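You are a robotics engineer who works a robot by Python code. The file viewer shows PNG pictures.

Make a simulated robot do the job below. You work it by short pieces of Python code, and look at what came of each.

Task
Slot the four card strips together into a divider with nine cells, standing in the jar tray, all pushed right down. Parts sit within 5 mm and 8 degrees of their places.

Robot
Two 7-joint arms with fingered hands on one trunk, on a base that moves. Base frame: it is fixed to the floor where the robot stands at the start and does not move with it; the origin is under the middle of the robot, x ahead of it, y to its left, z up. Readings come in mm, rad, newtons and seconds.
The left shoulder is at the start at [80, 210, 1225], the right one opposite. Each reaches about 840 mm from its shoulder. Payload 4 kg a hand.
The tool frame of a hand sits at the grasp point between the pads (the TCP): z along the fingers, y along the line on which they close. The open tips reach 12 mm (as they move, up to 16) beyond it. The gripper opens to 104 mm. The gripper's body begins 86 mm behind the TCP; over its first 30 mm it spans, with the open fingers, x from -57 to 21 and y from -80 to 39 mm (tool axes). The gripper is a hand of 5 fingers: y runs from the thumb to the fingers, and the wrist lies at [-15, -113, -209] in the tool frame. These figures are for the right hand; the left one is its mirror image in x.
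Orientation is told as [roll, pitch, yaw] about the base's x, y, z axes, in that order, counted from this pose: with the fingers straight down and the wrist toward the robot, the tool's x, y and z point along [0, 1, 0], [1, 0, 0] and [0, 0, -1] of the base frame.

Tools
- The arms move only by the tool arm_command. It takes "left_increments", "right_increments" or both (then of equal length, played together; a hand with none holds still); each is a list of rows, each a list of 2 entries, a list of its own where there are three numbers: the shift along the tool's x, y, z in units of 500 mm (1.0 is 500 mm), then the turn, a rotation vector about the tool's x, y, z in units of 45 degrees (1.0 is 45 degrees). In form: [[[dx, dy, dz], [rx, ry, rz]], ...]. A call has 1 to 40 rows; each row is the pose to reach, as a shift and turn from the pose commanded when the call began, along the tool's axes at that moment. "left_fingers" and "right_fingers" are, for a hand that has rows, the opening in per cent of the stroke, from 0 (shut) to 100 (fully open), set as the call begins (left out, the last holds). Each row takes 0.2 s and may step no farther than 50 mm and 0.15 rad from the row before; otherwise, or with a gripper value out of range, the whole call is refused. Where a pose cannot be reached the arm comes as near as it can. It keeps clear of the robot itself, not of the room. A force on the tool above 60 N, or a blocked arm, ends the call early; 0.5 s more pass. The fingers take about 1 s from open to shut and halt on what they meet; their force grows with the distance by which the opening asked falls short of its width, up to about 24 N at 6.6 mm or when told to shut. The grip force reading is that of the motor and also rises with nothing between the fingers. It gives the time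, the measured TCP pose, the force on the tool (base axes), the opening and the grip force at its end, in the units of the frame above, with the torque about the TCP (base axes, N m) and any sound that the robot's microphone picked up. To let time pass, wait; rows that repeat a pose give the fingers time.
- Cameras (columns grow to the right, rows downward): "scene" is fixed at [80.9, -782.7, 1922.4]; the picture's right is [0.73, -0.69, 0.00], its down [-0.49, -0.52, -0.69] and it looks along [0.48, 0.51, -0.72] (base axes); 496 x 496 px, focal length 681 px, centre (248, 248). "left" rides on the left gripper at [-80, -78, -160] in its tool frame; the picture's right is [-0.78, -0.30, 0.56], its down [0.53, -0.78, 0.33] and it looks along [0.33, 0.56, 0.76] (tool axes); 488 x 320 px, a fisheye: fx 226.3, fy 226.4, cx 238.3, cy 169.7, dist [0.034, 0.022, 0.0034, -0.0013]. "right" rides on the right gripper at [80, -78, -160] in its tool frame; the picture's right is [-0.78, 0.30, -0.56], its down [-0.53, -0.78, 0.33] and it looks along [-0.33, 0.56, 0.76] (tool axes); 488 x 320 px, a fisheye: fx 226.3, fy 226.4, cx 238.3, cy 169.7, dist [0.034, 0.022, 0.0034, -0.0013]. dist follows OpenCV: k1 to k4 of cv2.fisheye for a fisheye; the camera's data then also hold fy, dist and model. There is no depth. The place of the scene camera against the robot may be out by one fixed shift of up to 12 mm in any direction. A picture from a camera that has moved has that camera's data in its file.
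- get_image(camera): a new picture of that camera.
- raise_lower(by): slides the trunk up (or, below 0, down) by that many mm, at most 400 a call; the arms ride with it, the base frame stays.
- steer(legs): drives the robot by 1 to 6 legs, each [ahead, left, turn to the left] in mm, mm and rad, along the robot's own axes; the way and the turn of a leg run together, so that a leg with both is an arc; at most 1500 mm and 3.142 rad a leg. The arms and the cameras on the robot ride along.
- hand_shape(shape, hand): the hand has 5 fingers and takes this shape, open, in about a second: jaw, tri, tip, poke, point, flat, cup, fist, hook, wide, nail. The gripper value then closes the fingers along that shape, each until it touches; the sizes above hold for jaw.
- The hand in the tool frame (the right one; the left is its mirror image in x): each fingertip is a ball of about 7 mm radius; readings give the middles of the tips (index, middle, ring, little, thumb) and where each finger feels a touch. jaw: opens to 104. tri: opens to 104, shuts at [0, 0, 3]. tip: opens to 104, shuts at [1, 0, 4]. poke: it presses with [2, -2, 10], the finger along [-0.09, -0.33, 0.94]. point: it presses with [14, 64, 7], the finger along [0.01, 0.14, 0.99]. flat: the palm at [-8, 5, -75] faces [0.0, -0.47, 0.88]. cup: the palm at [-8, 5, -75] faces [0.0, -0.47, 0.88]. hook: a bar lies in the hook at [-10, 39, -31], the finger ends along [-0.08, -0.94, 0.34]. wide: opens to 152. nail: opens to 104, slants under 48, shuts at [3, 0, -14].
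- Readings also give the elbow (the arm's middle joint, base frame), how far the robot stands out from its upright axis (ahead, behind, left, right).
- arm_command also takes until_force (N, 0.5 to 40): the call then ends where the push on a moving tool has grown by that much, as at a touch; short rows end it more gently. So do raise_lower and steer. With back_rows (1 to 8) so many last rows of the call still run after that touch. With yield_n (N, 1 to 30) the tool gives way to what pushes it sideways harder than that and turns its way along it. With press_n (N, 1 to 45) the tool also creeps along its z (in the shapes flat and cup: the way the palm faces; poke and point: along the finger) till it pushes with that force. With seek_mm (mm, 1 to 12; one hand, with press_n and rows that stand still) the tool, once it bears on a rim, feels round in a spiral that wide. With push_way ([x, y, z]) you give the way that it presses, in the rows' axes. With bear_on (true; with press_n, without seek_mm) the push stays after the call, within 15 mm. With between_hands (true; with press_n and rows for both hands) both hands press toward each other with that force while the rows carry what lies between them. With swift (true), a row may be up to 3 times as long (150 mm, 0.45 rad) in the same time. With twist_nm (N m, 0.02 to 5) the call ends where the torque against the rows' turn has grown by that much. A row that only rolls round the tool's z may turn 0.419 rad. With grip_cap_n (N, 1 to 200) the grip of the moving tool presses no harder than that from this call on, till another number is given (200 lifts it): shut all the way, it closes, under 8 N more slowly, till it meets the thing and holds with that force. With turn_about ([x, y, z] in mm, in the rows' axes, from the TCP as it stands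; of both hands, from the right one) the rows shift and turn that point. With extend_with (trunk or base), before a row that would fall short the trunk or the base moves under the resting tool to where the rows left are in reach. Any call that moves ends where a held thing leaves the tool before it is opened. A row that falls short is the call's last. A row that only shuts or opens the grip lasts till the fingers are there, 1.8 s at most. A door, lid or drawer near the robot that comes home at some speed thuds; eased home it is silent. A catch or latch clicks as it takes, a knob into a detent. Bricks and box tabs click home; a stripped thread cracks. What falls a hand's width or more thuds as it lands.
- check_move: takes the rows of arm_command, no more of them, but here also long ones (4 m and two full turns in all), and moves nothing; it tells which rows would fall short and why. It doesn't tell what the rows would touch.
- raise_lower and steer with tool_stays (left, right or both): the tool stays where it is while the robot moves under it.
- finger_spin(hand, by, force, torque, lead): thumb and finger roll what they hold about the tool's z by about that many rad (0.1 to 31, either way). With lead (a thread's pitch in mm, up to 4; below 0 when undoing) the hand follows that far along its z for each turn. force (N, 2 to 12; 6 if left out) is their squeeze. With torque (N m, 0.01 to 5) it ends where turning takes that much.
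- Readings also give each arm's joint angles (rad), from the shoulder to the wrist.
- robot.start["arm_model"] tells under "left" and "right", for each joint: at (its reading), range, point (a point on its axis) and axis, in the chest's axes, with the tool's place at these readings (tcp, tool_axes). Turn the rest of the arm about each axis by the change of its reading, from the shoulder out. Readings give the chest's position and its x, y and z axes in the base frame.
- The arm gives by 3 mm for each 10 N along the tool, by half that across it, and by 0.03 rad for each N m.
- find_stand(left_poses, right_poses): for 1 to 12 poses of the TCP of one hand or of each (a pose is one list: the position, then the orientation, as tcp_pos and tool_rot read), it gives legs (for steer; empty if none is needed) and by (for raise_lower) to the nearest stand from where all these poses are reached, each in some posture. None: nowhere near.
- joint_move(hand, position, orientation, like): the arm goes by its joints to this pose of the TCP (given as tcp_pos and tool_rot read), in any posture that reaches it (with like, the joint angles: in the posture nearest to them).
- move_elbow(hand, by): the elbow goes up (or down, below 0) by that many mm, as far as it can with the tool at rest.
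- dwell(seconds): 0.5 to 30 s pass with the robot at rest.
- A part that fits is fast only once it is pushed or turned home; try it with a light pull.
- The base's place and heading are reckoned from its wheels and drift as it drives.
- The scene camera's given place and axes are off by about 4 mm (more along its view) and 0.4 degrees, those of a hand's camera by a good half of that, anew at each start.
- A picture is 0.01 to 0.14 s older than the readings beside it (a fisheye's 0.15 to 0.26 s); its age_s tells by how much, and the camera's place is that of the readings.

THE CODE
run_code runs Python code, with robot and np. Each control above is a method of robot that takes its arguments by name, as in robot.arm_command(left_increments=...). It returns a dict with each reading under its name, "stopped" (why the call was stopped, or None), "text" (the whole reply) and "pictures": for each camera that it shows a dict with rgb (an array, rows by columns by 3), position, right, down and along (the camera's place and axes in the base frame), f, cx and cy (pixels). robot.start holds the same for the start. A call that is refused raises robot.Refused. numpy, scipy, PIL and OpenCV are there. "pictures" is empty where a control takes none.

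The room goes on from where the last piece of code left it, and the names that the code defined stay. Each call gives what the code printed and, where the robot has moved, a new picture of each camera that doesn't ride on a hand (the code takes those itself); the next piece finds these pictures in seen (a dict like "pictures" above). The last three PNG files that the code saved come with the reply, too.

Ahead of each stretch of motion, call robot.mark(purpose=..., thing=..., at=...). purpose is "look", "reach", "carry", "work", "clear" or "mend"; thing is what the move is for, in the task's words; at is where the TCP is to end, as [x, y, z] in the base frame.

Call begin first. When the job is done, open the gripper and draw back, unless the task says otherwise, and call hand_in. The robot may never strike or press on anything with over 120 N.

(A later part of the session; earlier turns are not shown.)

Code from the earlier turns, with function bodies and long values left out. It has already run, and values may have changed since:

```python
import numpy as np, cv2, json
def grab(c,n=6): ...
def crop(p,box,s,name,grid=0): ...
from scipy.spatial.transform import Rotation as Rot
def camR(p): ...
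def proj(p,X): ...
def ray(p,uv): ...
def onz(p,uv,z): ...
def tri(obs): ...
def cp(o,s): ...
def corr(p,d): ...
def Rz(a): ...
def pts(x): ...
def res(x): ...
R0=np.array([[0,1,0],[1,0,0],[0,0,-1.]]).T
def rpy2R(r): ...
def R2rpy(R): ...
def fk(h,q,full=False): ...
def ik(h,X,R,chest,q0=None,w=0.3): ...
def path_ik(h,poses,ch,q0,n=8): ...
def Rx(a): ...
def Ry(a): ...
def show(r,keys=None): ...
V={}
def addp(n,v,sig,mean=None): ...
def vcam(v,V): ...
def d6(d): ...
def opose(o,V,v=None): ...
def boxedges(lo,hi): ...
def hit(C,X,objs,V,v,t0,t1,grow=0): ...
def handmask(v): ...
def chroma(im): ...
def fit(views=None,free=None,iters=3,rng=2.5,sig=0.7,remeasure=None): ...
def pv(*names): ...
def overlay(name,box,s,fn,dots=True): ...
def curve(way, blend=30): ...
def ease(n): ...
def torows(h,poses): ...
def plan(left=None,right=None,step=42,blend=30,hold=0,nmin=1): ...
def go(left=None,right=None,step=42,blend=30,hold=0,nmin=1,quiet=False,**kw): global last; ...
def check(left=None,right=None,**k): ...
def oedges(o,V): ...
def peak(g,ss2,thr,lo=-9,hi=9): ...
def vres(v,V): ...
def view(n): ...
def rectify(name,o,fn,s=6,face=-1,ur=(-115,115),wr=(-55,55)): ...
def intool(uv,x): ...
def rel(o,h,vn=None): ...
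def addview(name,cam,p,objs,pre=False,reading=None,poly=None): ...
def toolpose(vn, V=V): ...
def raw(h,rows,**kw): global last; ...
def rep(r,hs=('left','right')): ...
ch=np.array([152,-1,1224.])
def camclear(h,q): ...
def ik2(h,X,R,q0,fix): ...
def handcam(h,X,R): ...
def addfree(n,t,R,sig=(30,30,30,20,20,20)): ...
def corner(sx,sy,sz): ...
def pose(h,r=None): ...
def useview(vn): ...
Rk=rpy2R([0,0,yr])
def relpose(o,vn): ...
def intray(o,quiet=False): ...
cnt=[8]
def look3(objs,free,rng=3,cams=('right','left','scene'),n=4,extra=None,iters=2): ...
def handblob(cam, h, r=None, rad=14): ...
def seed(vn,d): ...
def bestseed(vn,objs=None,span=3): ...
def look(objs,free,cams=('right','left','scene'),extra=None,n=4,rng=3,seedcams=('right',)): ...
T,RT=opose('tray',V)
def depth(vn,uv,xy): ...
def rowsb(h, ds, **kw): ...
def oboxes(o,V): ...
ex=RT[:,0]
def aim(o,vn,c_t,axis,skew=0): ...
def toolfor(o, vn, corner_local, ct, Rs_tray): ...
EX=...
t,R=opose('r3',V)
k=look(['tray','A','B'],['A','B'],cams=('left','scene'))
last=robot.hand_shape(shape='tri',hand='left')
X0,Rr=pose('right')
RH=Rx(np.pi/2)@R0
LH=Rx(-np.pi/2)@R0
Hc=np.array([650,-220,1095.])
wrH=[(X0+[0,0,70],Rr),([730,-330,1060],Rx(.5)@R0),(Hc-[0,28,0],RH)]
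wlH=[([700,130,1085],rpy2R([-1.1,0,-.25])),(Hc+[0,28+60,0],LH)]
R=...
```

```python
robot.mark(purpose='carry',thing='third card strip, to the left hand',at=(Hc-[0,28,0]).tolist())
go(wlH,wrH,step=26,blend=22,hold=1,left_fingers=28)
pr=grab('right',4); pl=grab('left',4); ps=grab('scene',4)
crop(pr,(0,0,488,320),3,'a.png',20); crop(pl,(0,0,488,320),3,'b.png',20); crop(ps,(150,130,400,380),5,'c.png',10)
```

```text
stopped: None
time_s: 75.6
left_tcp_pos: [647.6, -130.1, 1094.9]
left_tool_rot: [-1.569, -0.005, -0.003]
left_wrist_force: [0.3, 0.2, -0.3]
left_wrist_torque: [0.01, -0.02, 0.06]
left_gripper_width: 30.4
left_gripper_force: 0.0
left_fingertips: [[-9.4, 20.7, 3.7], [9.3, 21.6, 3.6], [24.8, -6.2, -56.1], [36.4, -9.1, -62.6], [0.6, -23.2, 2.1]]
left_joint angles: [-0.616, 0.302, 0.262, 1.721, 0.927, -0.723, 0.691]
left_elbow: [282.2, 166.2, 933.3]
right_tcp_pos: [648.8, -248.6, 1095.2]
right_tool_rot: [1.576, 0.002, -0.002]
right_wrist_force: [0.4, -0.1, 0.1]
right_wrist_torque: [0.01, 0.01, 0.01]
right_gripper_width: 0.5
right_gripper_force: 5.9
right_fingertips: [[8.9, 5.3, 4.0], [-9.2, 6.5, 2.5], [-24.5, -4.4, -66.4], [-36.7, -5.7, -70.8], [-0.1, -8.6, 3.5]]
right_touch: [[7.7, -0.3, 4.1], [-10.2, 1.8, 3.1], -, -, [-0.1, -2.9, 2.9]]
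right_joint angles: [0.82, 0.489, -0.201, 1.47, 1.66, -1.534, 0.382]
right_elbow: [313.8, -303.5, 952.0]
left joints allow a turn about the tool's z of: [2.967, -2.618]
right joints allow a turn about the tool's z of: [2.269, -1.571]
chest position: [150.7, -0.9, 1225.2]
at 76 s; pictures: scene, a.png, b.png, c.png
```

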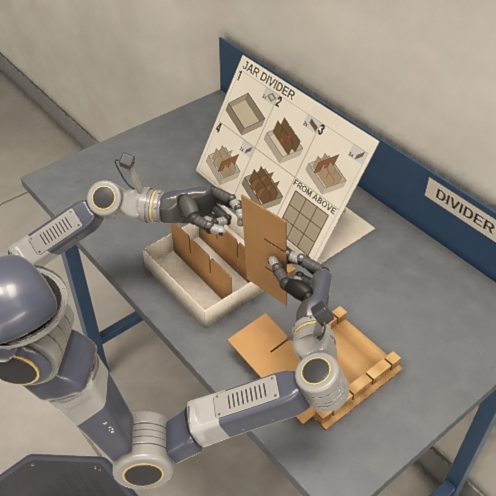

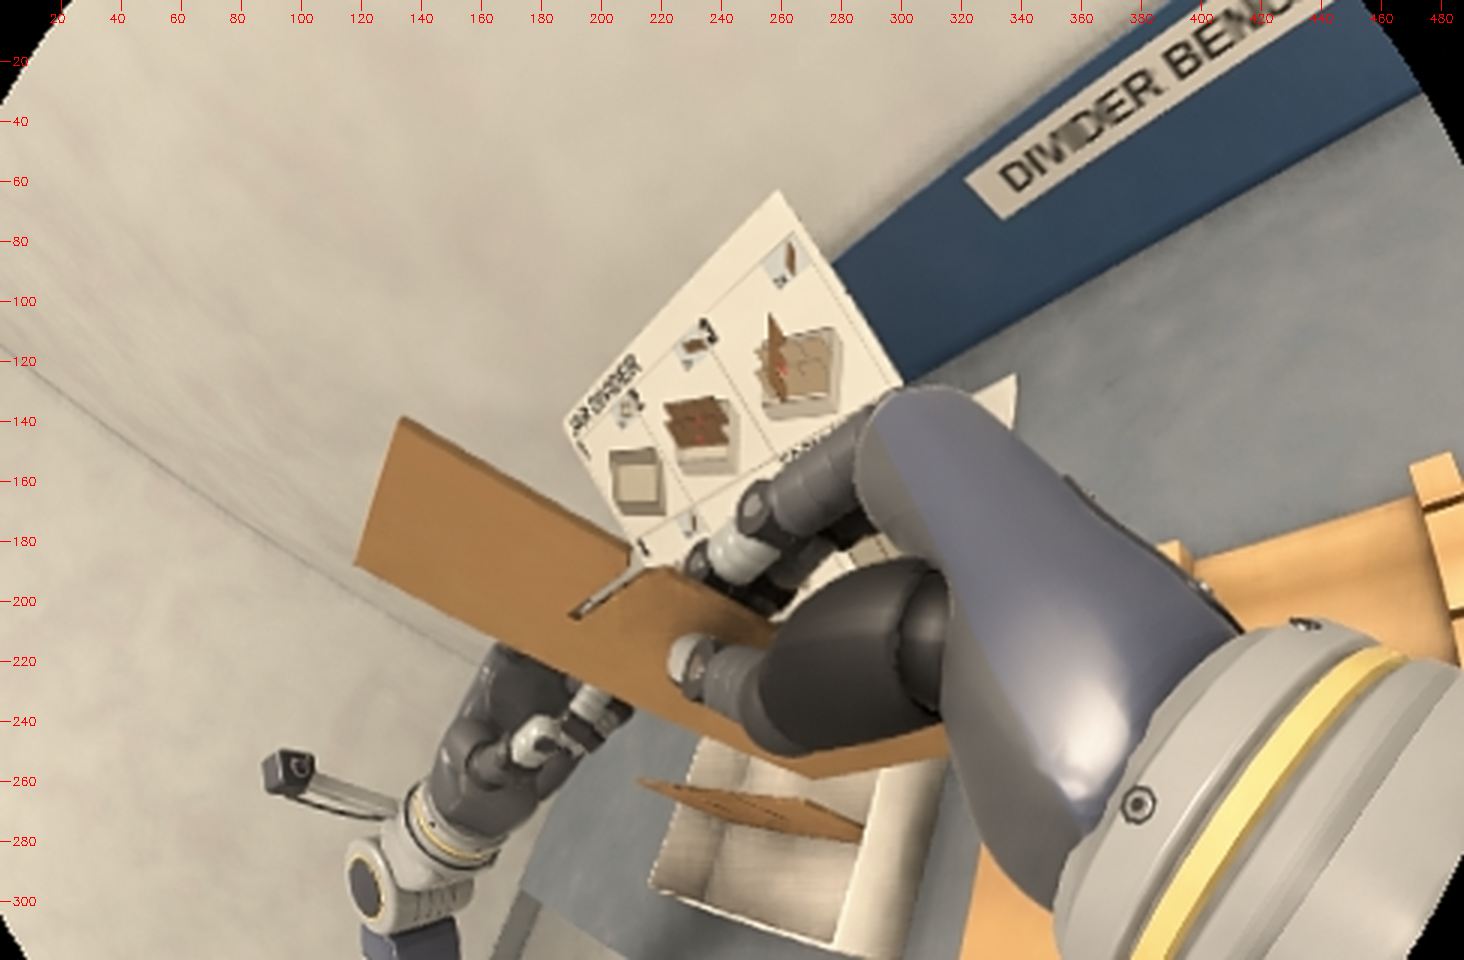

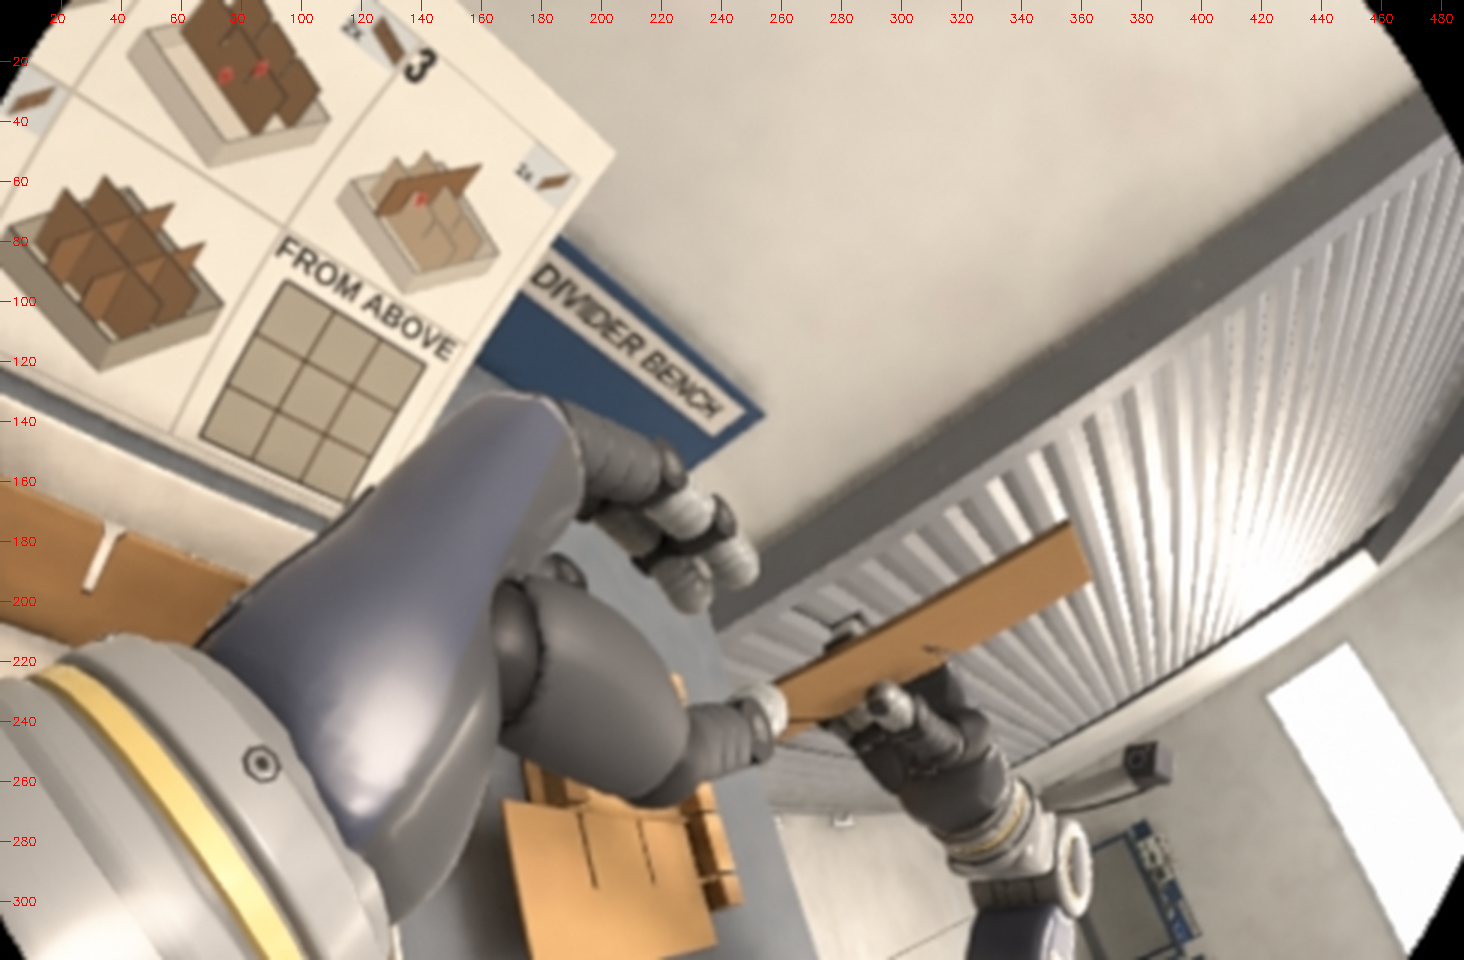

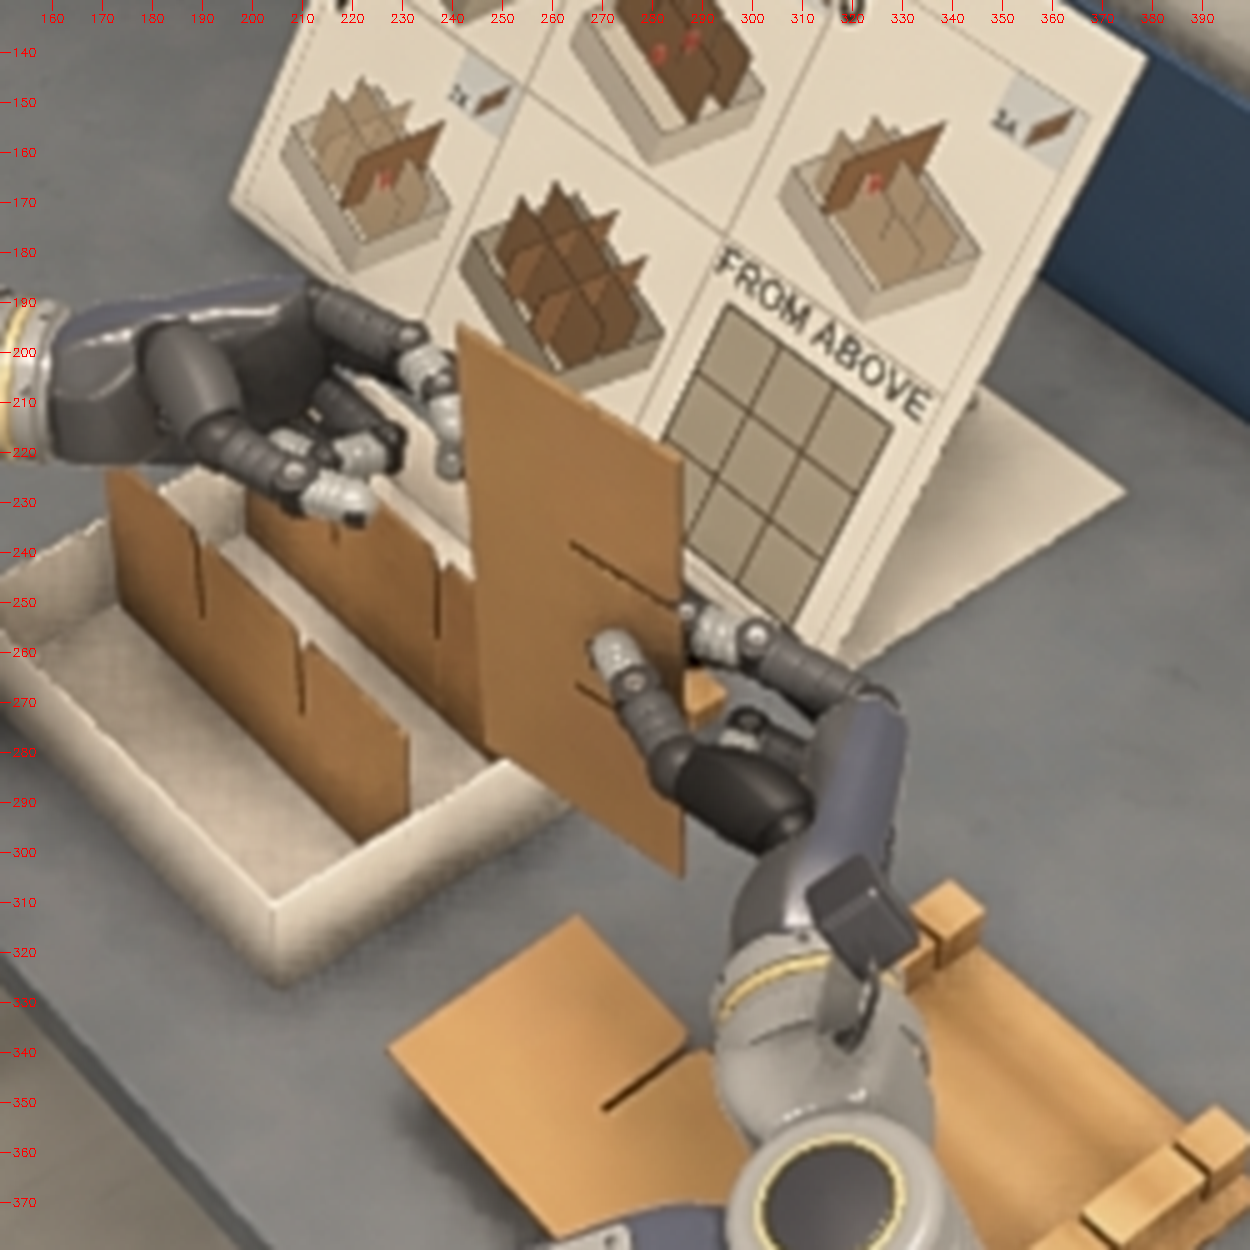

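```python
cnt[0]=24
addfree('h13',[648,-220,1093],Rx(np.pi/2),sig=(10,10,10,10,10,10))
vr=addview('r24','right',pr,['h13'],reading=last); vl=addview('l24','left',pl,['h13'],reading=last); vs=addview('s24','scene',ps,['h13'])
F=cp((0,0),3); S5=cp((150,130),5)
vr['pts']=[('h13',corner(1,1,1),F(404,415)),('h13',corner(-1,1,-1),F(354,564)),('h13',corner(-1,-1,-1),F(815,779))]
vl['pts']=[('h13',corner(1,1,-1),F(1067,519)),('h13',corner(-1,1,1),F(1093,581))]
vs['pts']=[('h13',corner(0,1,-1),S5(459,324)),('h13',corner(0,1,1),S5(681,459)),('h13',corner(0,-1,1),S5(684,879))]
vr['extra']=[[(140,240),(165,212),(215,235),(200,265),(150,300)]]
vl['extra']=[[(270,240),(295,222),(320,218),(345,270),(320,290)],[(272,205),(290,200),(292,215),(275,222)]]
vs['extra']=[[(160,180),(243,195),(246,235),(250,285),(160,300)],[(265,250),(340,245),(340,340),(288,300)]]
for v in (vr,vl,vs): v['skip']=['h13']
fit(['r24','l24','s24'],['h13','v_r24','v_l24'],iters=1)
for v in (vr,vl,vs): v['skip']=[]
fit(['r24','l24','s24'],['h13','v_r24','v_l24'],rng=2,iters=2); pv('h13','v_r24','v_l24'); print(opose('h13',V)); relpose('h13','r24'); relpose('h13','l24')
overlay('r24',(100,120,330,280),6,'a.png'); overlay('l24',(220,150,390,270),8,'b.png'); overlay('s24',(220,180,320,320),8,'c.png')
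```

```text
r24 6 rms 0.44 | l24 4 rms 1.31 | s24 6 rms 0.43 | 
r24 44 rms 0.24 | l24 37 rms 0.41 | s24 46 rms 0.68 | 
h13 [-0.12 -1.52  1.43 -1.56  3.62  2.72] +- [0.53 0.75 0.63 0.2  0.2  0.14]
v_r24 [ 1.57 -0.07  0.78 -0.04  0.05  0.01] +- [0.82 0.53 0.97 0.13 0.13 0.13]
v_l24 [ 1.54 -1.96 -1.1   0.05  0.15 -0.04] +- [0.99 0.62 1.13 0.13 0.14 0.14]
(array([ 647.88, -221.43, 1091.48]), array([[ 1.  , -0.05,  0.06],
       [ 0.06,  0.03, -1.  ],
       [ 0.05,  1.  ,  0.03]]))
h13 tool at [ 649.68 -248.95 1093.57] centre in tool [-2.22 -1.85 27.51] top edge mid [ -0.62   1.23 -20.18] up [ 0.03  0.06 -1.  ] len [ 1.   -0.05  0.03]
h13 tool at [ 648.04 -129.73 1098.01] centre in tool [ 6.62  0.12 91.7 ] top edge mid [ 7.93 -3.05 44.  ] up [ 0.03 -0.07 -1.  ] len [-1.   -0.04 -0.03]
at 76 s; pictures: a.png, b.png, c.png
```

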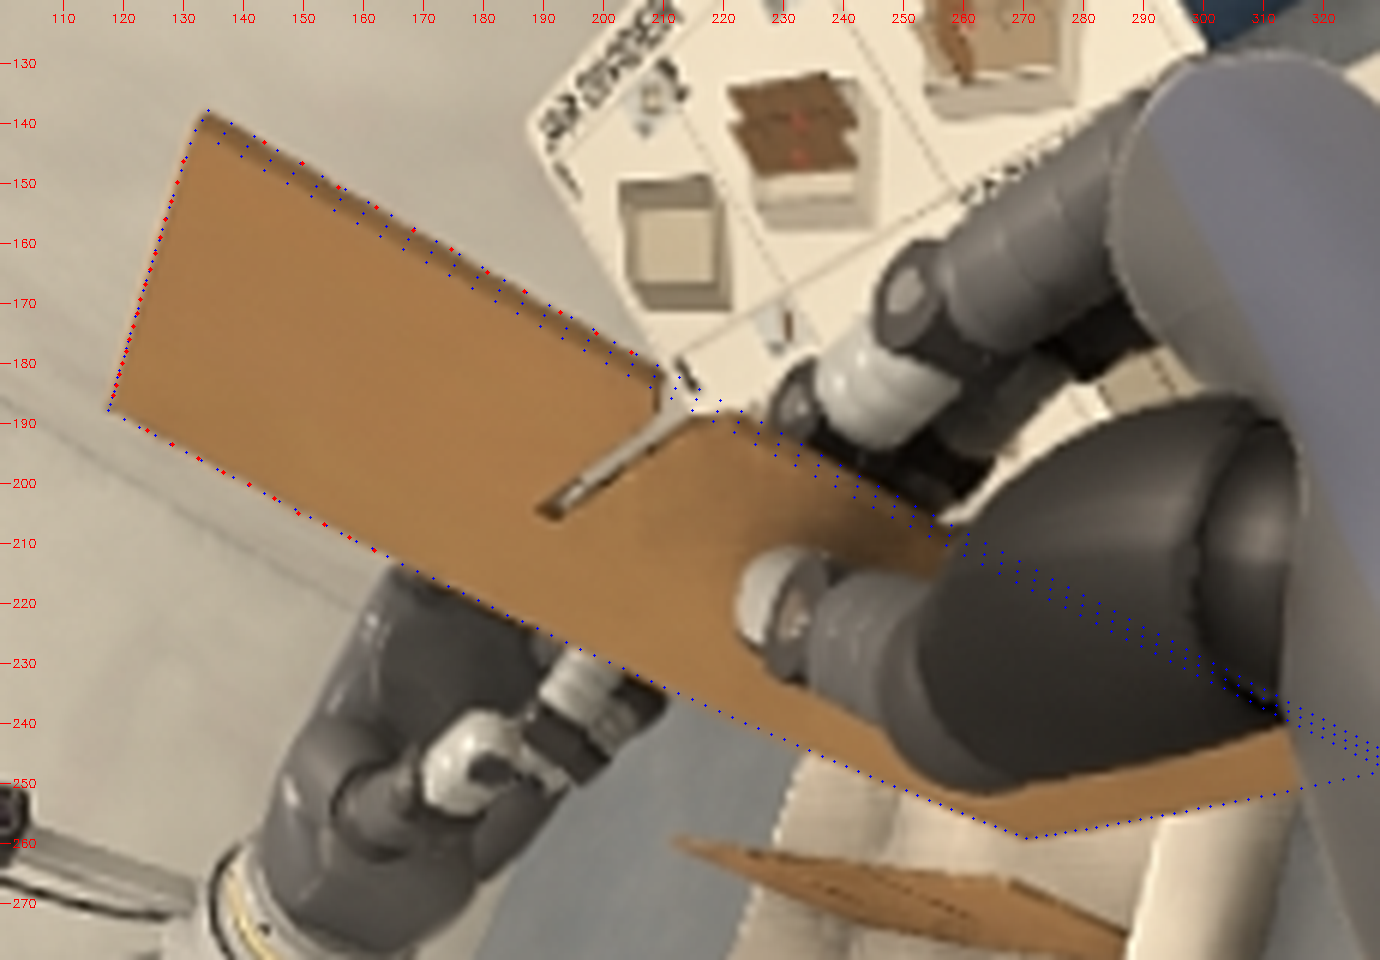

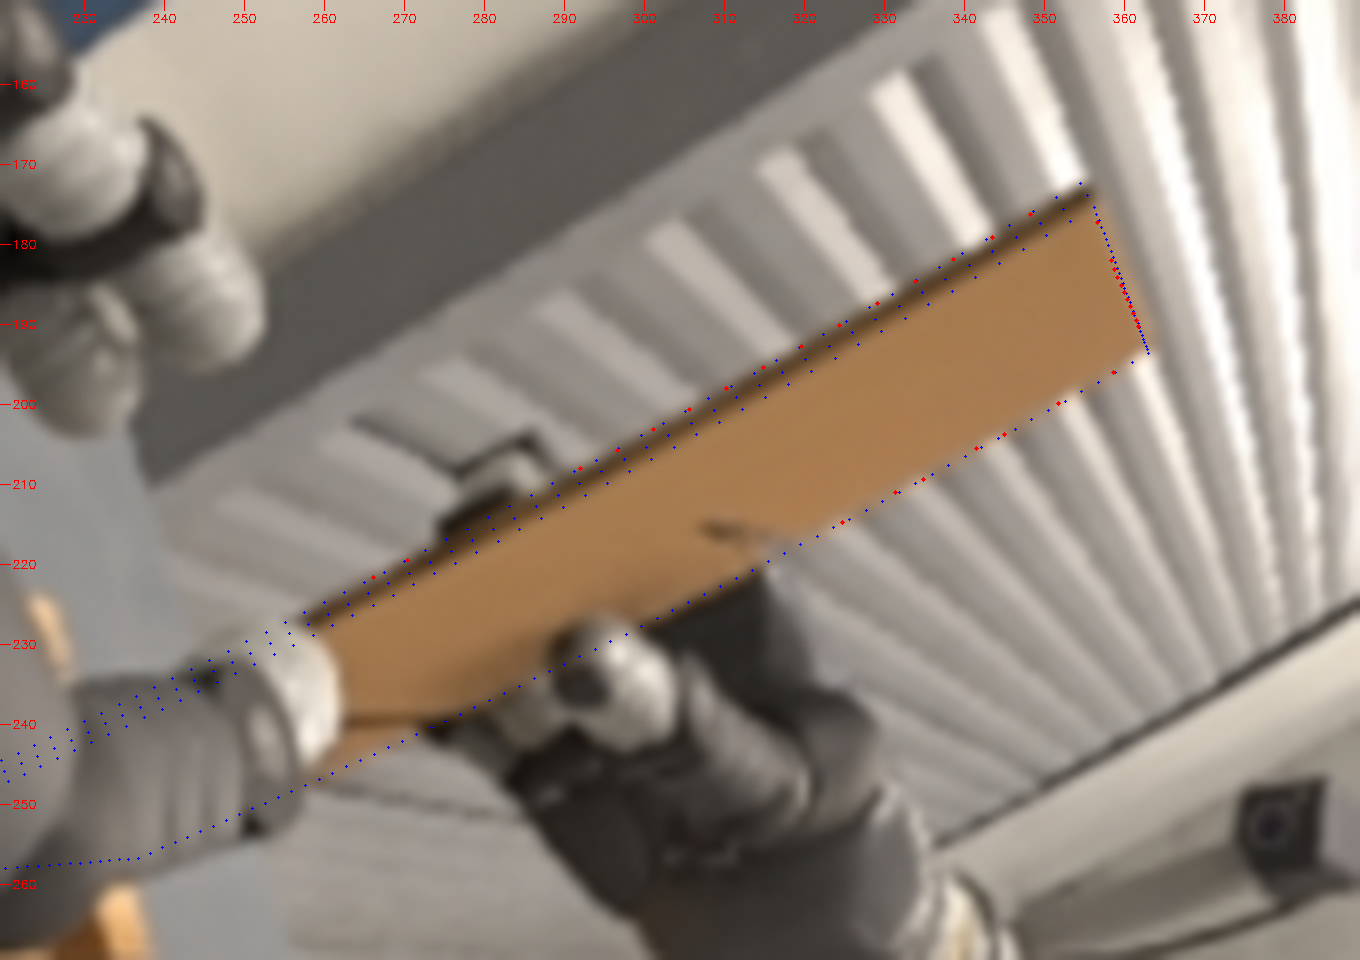

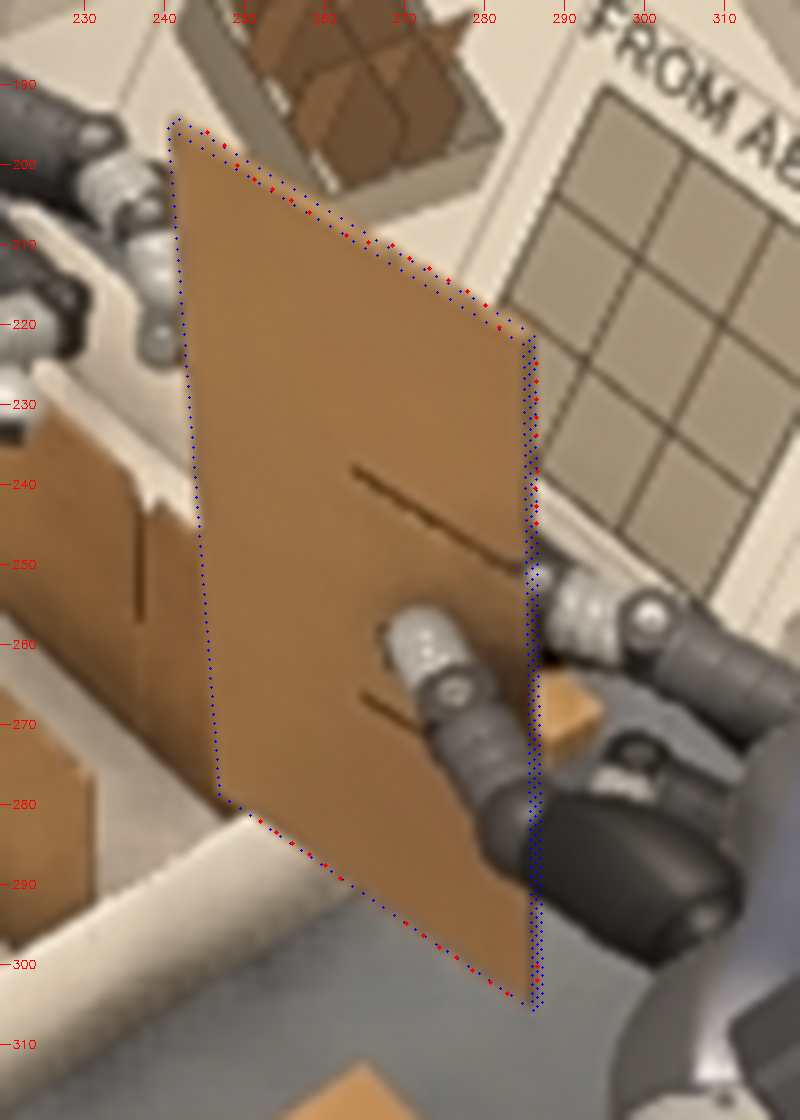

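```python
def toolforrel(o,top,up,ln,flip):
    # tool pose that sees strip o with its held edge middle at top, direction to that edge up, length ln (tool axes)
    t,R=opose(o,V); up=np.array(up,float); up/=np.linalg.norm(up); ln=np.array(ln,float); ln-=up*(ln@up); ln/=np.linalg.norm(ln)
    z=up*flip; M=np.stack([np.cross(ln,z),ln,z],1); Rr=R@M.T; c=np.array(top)-up*V['sdim'][2]/2
    return t-Rr@c,Rr
Xg,Rg=toolforrel('h13',[1,0,-16],[0,.04,-1],[-1,0,0],-1); X0,Rl=useview('l24'); print(X0,Xg,np.degrees(R2rpy(Rg)))
robot.mark(purpose='reach',thing='third card strip',at=Xg.round().tolist())
go(left=[(Xg-Rg[:,2]*35,Rg),(Xg,Rg)],step=16,blend=8,hold=1,left_fingers=18)
t,R=opose('h13',V); addfree('h14',t,R,sig=(2,2,2,1,1,1))
cnt[0]=25
vl=addview('l25','left',grab('left',4),['h14'],reading=last); vr=addview('r25','right',grab('right',4),['h14'],reading=last)
vr['extra']=[[(140,240),(165,205),(215,215),(215,265),(150,300)]]; vr['pts']=[('h14',)+p[1:] for p in view('r24')['pts']]
V['v_r25']=V['v_r24'].copy()
crop(vl['p'],(150,100,390,290),6,'a.png',10); crop(vr['p'],(100,120,330,280),6,'b.png',10)
```

```text
[ 648.04 -129.73 1098.01] [ 646.48 -189.61 1091.59] [-91.76  -2.6    5.95]
stopped: None
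time_s: 77.3
left_tcp_pos: [647.3, -190.7, 1089.3]
left_tool_rot: [-1.604, -0.041, 0.105]
left_wrist_force: [0.4, 0.1, -0.5]
left_wrist_torque: [-0.02, -0.01, 0.0]
left_gripper_width: 17.3
left_gripper_force: 0.0
left_fingertips: [[-8.3, 16.4, 3.8], [9.1, 15.9, 4.3], [25.2, -7.1, -55.3], [35.9, -7.2, -60.6], [0.1, -18.0, 2.9]]
left_joint angles: [-0.813, 0.33, 0.241, 1.623, 0.628, -0.41, 0.904]
left_elbow: [277.9, 149.4, 936.2]
left joints allow a turn about the tool's z of: [0.0, -2.967]
chest position: [150.6, -1.2, 1225.2]
at 77 s; pictures: scene, a.png, b.png
```

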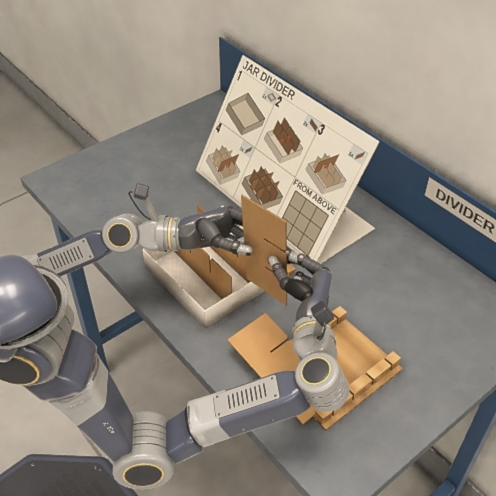

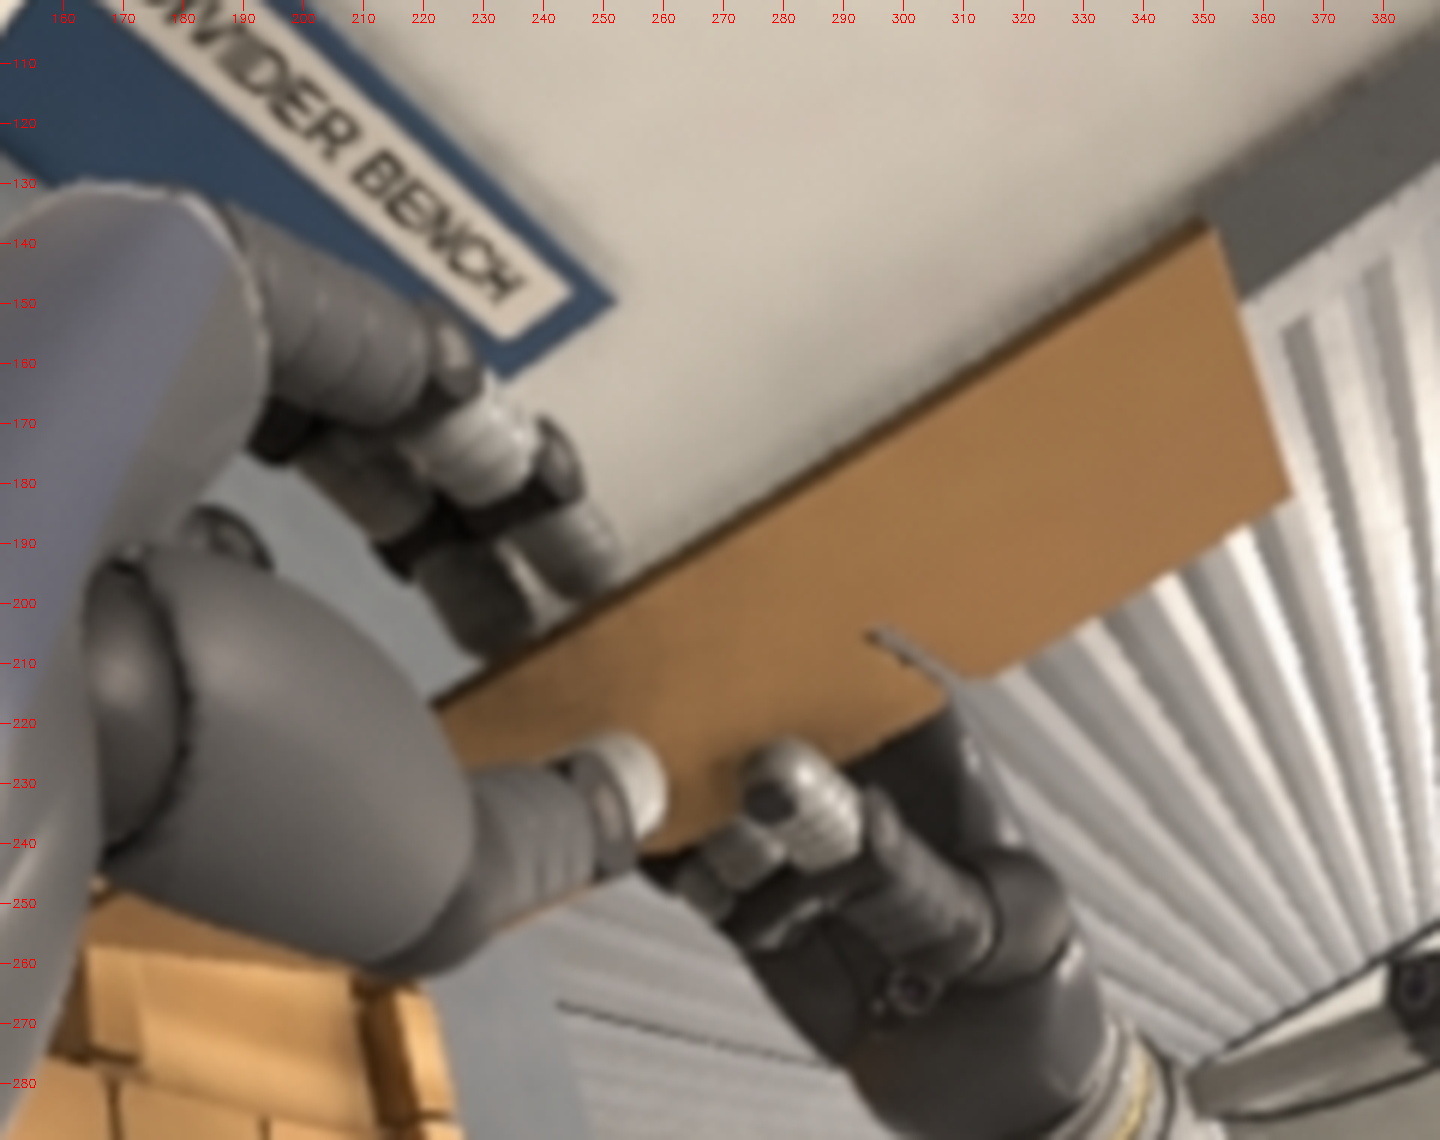

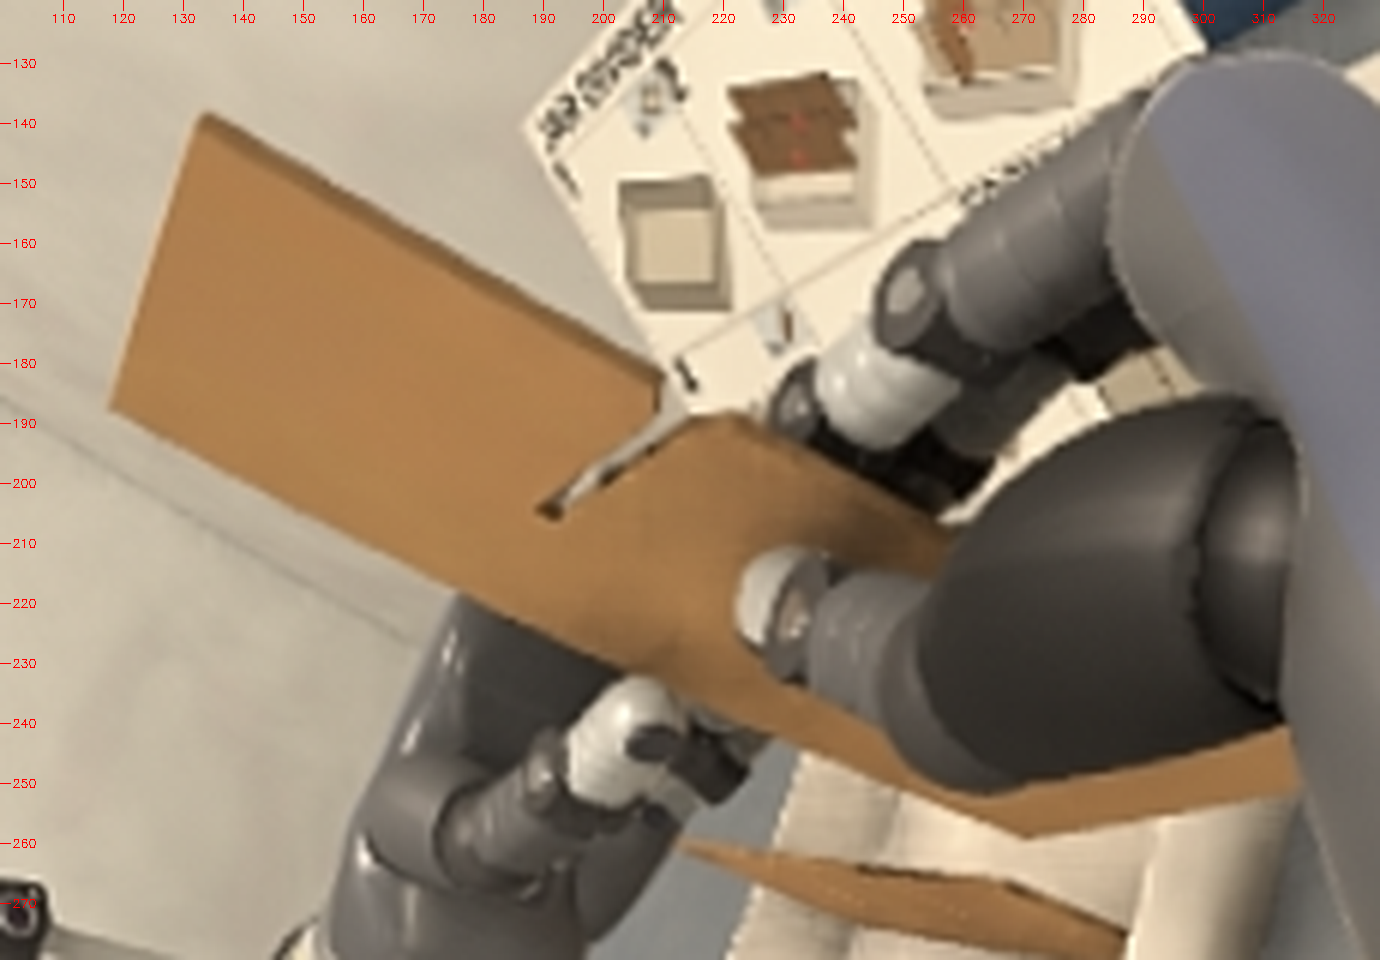

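```python
L6=cp((150,100),6)
vl['extra']=[[(258,245),(275,220),(310,212),(345,270),(300,290)]]
vl['pts']=[('h14',corner(1,1,-1),L6(1203,215)),('h14',corner(-1,1,1),L6(1293,494))]
fit(['l25'],['v_l25'],rng=3,iters=3); pv('v_l25'); relpose('h14','l25')
X0,Rl=toolpose('l25'); t,R=opose('h14',V); c=(t-X0)@Rl; n=Rl.T@R[:,0]; yy=(n@c-n[2]*3.5)/n[1]; print('plane y at pinch',yy)
overlay('l25',(150,100,390,290),6,'a.png')
```

```text
l25 40 rms 0.4 | 
v_l25 [-0.01 -4.18 -1.89  0.09  0.12 -0.01] +- [0.62 0.46 0.96 0.13 0.13 0.13]
h14 tool at [ 649.22 -187.71 1092.64] centre in tool [ 2.14 -4.92 33.34] top edge mid [  1.9   -2.94 -14.44] up [-0.01  0.04 -1.  ] len [-1.   -0.    0.01]
plane y at pinch -3.68974605769881
at 77 s; pictures: a.png
```

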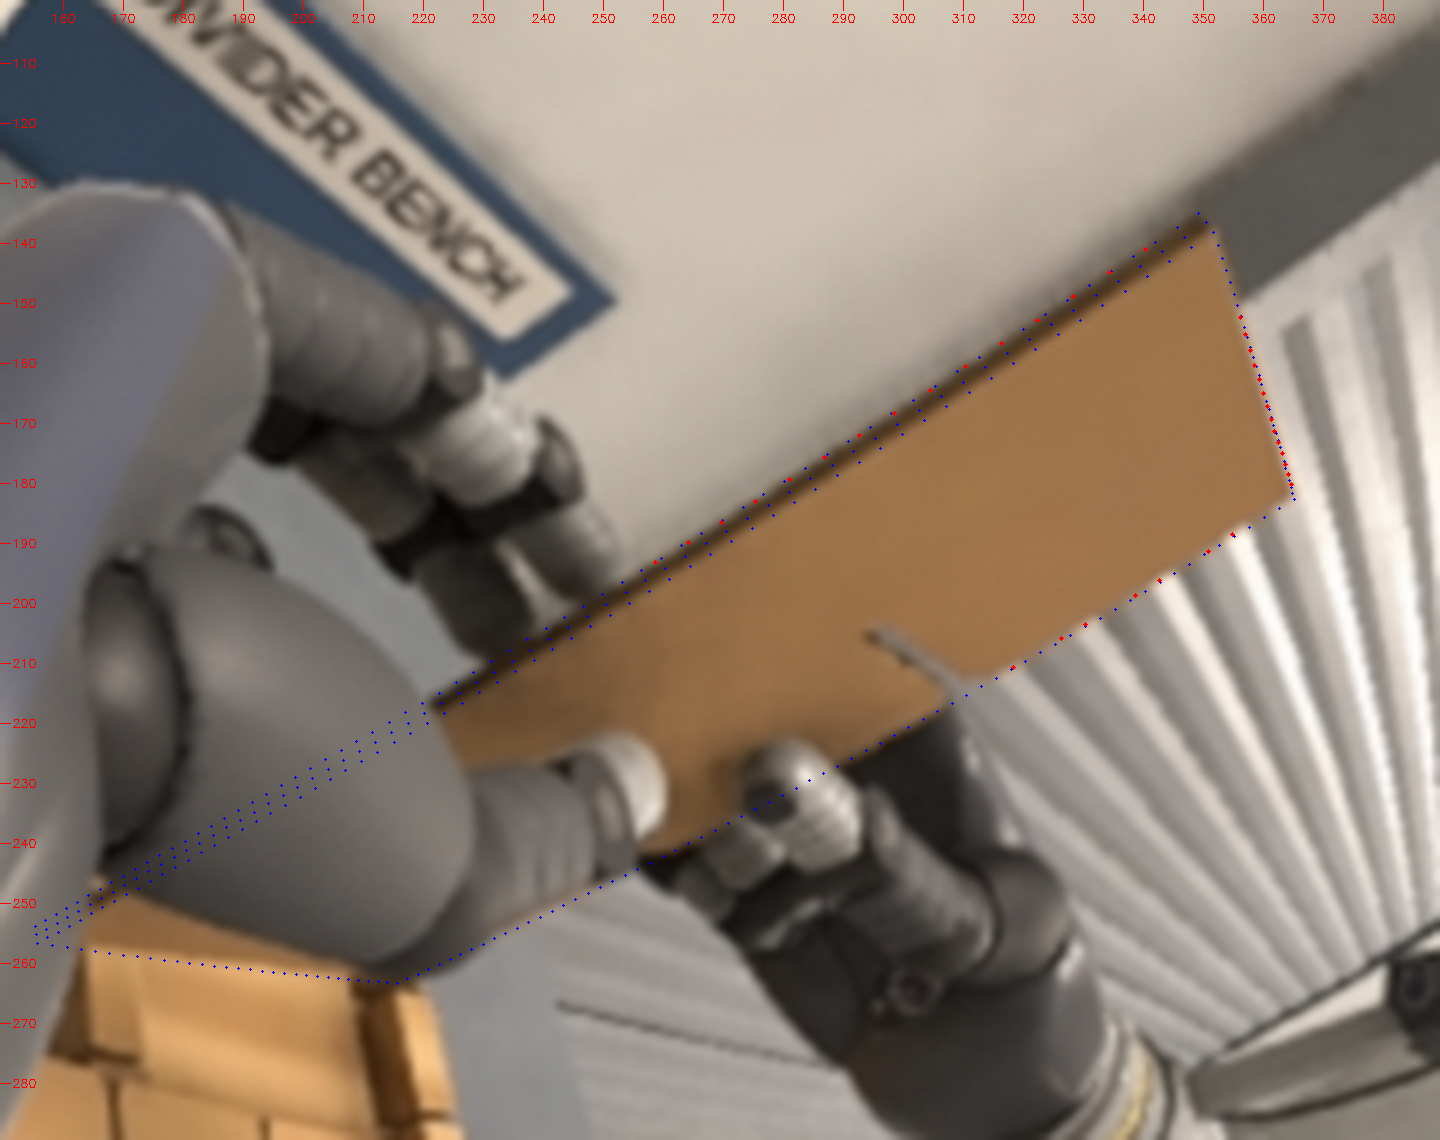

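```python
robot.mark(purpose='reach',thing='third card strip',at=[646,-192,1089])
raw('left',[[.5,-1.3,1.5]]*3,left_fingers=0,grip_cap_n=6)
print([l for l in last['text'].split('\n') if l.startswith('right_') and ('touch' in l or 'force' in l)])
pl=grab('left',4); crop(pl,(150,100,390,290),6,'a.png',10)
```

```text
stopped: None
time_s: 78.4
left_tcp_pos: [646.0, -193.2, 1088.3]
left_tool_rot: [-1.604, -0.039, 0.104]
left_wrist_force: [-0.4, -0.9, 0.8]
left_mean force: [0.01, 0.19, -0.27]
left_wrist_torque: [0.01, 0.0, 0.0]
left_gripper_width: 0.0
left_gripper_force: 6.0
left_fingertips: [[-8.9, 6.7, 5.3], [9.4, 7.2, 3.9], [26.0, -7.0, -55.9], [36.6, -7.9, -62.5], [0.2, -9.1, 4.1]]
left_touch: [[-9.0, 0.5, 3.8], [9.1, 1.0, 3.6], -, -, [0.5, -2.2, 4.3]]
left_joint angles: [-0.822, 0.332, 0.243, 1.618, 0.618, -0.403, 0.911]
left_elbow: [279.8, 147.8, 934.0]
chest position: [150.6, -1.1, 1225.2]
['right_wrist_force: [0.5, 0.8, 0.7]', 'right_mean force: [0.24, -0.55, -0.19]', 'right_gripper_force: 5.9', 'right_touch: [[8.5, -0.5, 4.6], [-9.4, 0.6, 2.6], -, -, [1.5, -3.0, 3.0]]']
at 78 s; pictures: scene, a.png
```

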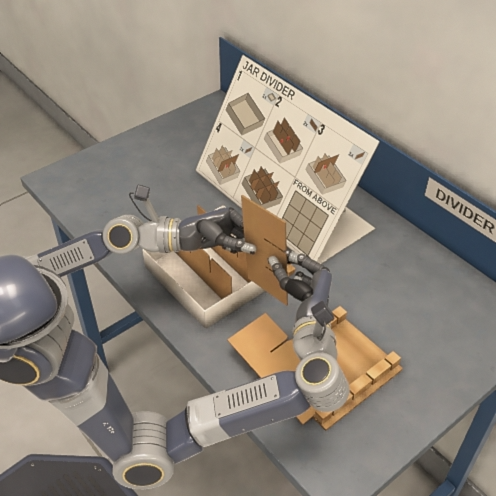

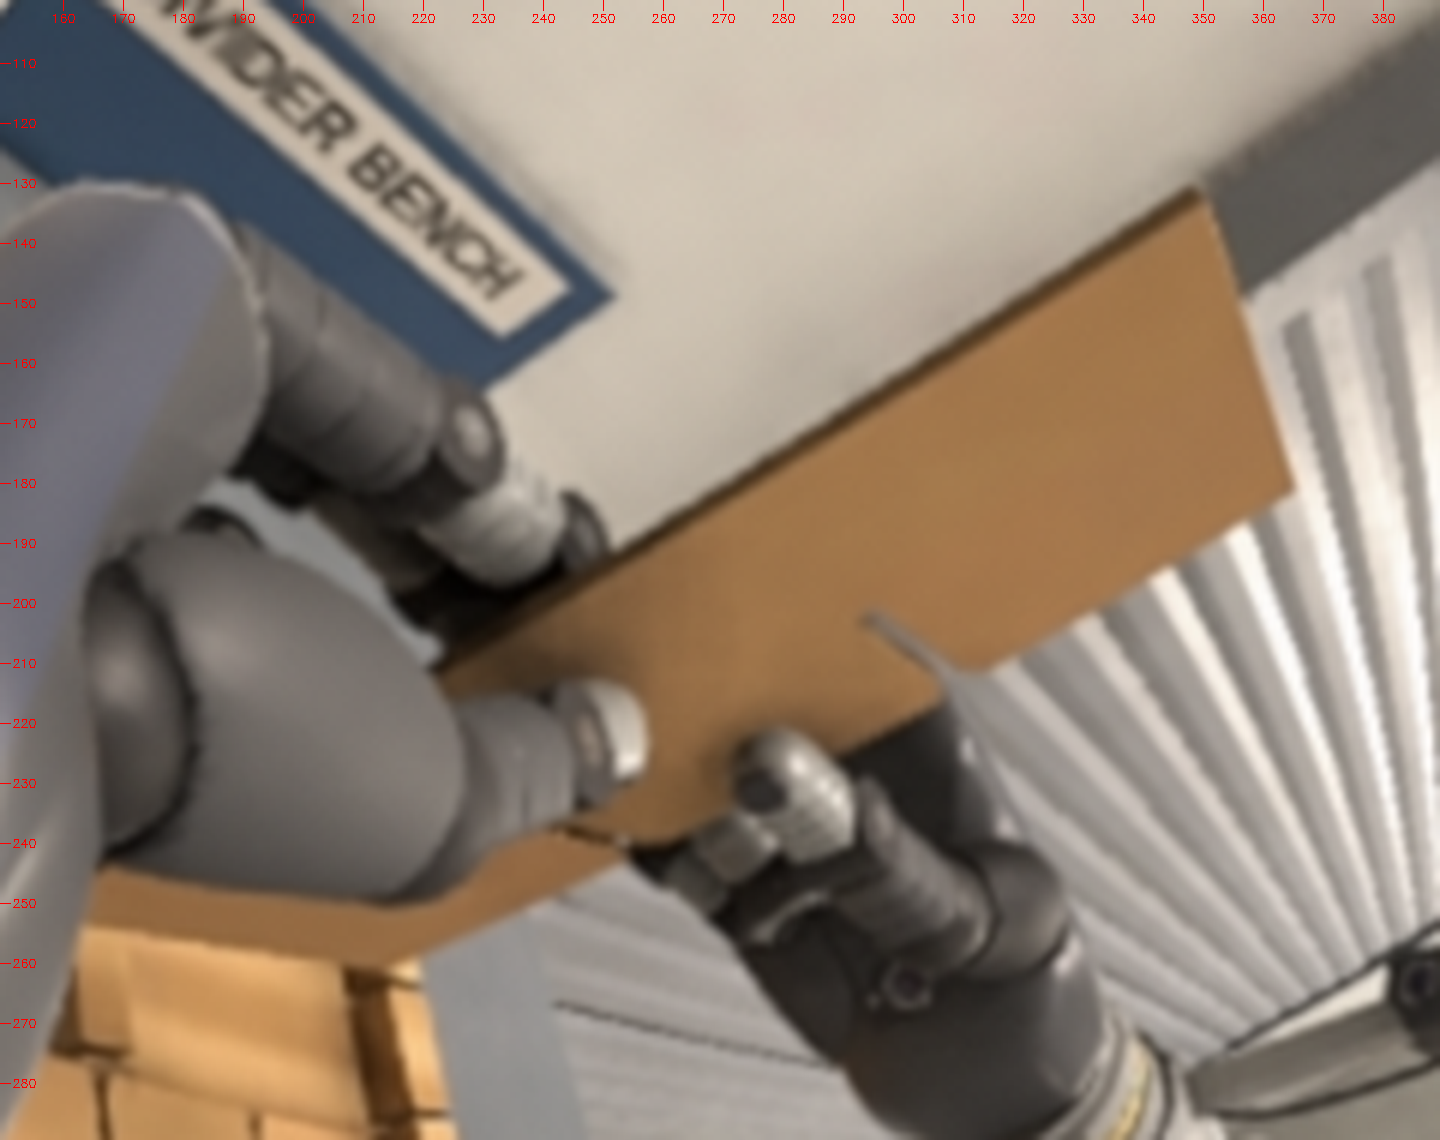

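```python
ch=np.array(last['chest position'])
addp('tray',V['tray'],np.array([20,20,20,3]))
T,RT=opose('tray',V)
Rc=RT@rpy2R([0,0,-np.pi/2]); Rc=Rc@Rot.from_rotvec([np.radians(0),0,0]).as_matrix()
Xc=T+RT@[0,34.7,44+79.5+22]
q0=np.array(last['left_joint angles'])
for f in (-.5,-.7,-.9):
    qg,e,mg=ik2('left',Xc,Rc,[.1,1.1,f,1.1,1.1,-1.7,-1.0],f); print(qg,e,mg,camclear('left',qg))
qg,e,mg=ik2('left',Xc,Rc,[.1,1.1,-.8,1.1,1.1,-1.7,-1.0],-.8)
SC=np.array([[a*103,0,b] for a in (-1,1) for b in (-16,80)])
for s in np.linspace(0,1,11):
    X,R=fk('left',q0+(qg-q0)*s); X=X+ch; C=X+SC@R.T; print(round(s,1),X.round(),'normal z',R[2,1].round(2),'lowest',C[C[:,2].argmin()].round(),'max x',C[:,0].max().round(),'clear',round(camclear('left',q0+(qg-q0)*s)[0]))
Robs=rpy2R([.45,-.1,.5]); Xobs=np.array([755,-300,1015.])
p=handcam('right',Xobs,Robs); print(p['position'],proj(p,np.array([T+RT@[x,34.7,z] for x in (-103,-35,35,103) for z in (44,140)])).round().tolist())
```

```text
[ 0.06  1.17 -0.5   1.04  1.15 -1.78 -0.96] 5.768773250890895e-13 0.22349010647498946 (np.float64(68.00908209494308), array([ 496.37,  236.35, 1093.34]))
[ 0.15  1.23 -0.7   1.04  1.32 -1.69 -0.93] 4.100597235247165e-13 0.3147289349362081 (np.float64(75.25183374856036), array([ 500.15,  263.63, 1110.37]))
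[ 0.22  1.3  -0.9   1.04  1.5  -1.59 -0.91] 1.884221567798962e-13 0.41501085243090885 (np.float64(81.80853582526254), array([ 503.02,  288.29, 1133.63]))
0.0 [ 644. -190. 1091.] normal z 0.04 lowest [ 647. -177.  987.] max x 658.0 clear 112
0.1 [ 643. -215. 1095.] normal z 0.14 lowest [ 658. -286.  986.] max x 658.0 clear 112
0.2 [ 641. -231. 1099.] normal z 0.24 lowest [ 661. -289.  984.] max x 669.0 clear 112
0.3 [ 640. -239. 1100.] normal z 0.33 lowest [ 670. -283.  982.] max x 684.0 clear 112
0.4 [ 641. -236. 1098.] normal z 0.41 lowest [ 684. -268.  979.] max x 702.0 clear 112
0.5 [ 645. -222. 1091.] normal z 0.44 lowest [ 702. -243.  976.] max x 721.0 clear 112
0.6 [ 652. -197. 1082.] normal z 0.43 lowest [ 724. -209.  973.] max x 741.0 clear 112
0.7 [ 663. -161. 1071.] normal z 0.37 lowest [ 747. -167.  971.] max x 760.0 clear 111
0.8 [ 676. -114. 1060.] normal z 0.27 lowest [ 769. -117.  969.] max x 777.0 clear 105
0.9 [ 688.  -57. 1053.] normal z 0.14 lowest [787. -61. 969.] max x 791.0 clear 94
1.0 [ 697.    8. 1050.] normal z -0.0 lowest [800.   2. 970.] max x 800.0 clear 79
[ 670.05 -343.63 1185.19] [[20.0, 138.0], [-9.0, 87.0], [57.0, 121.0], [36.0, 69.0], [95.0, 105.0], [83.0, 53.0], [131.0, 92.0], [125.0, 42.0]]
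at 78 s; pictures: none, as the robot has not moved
```

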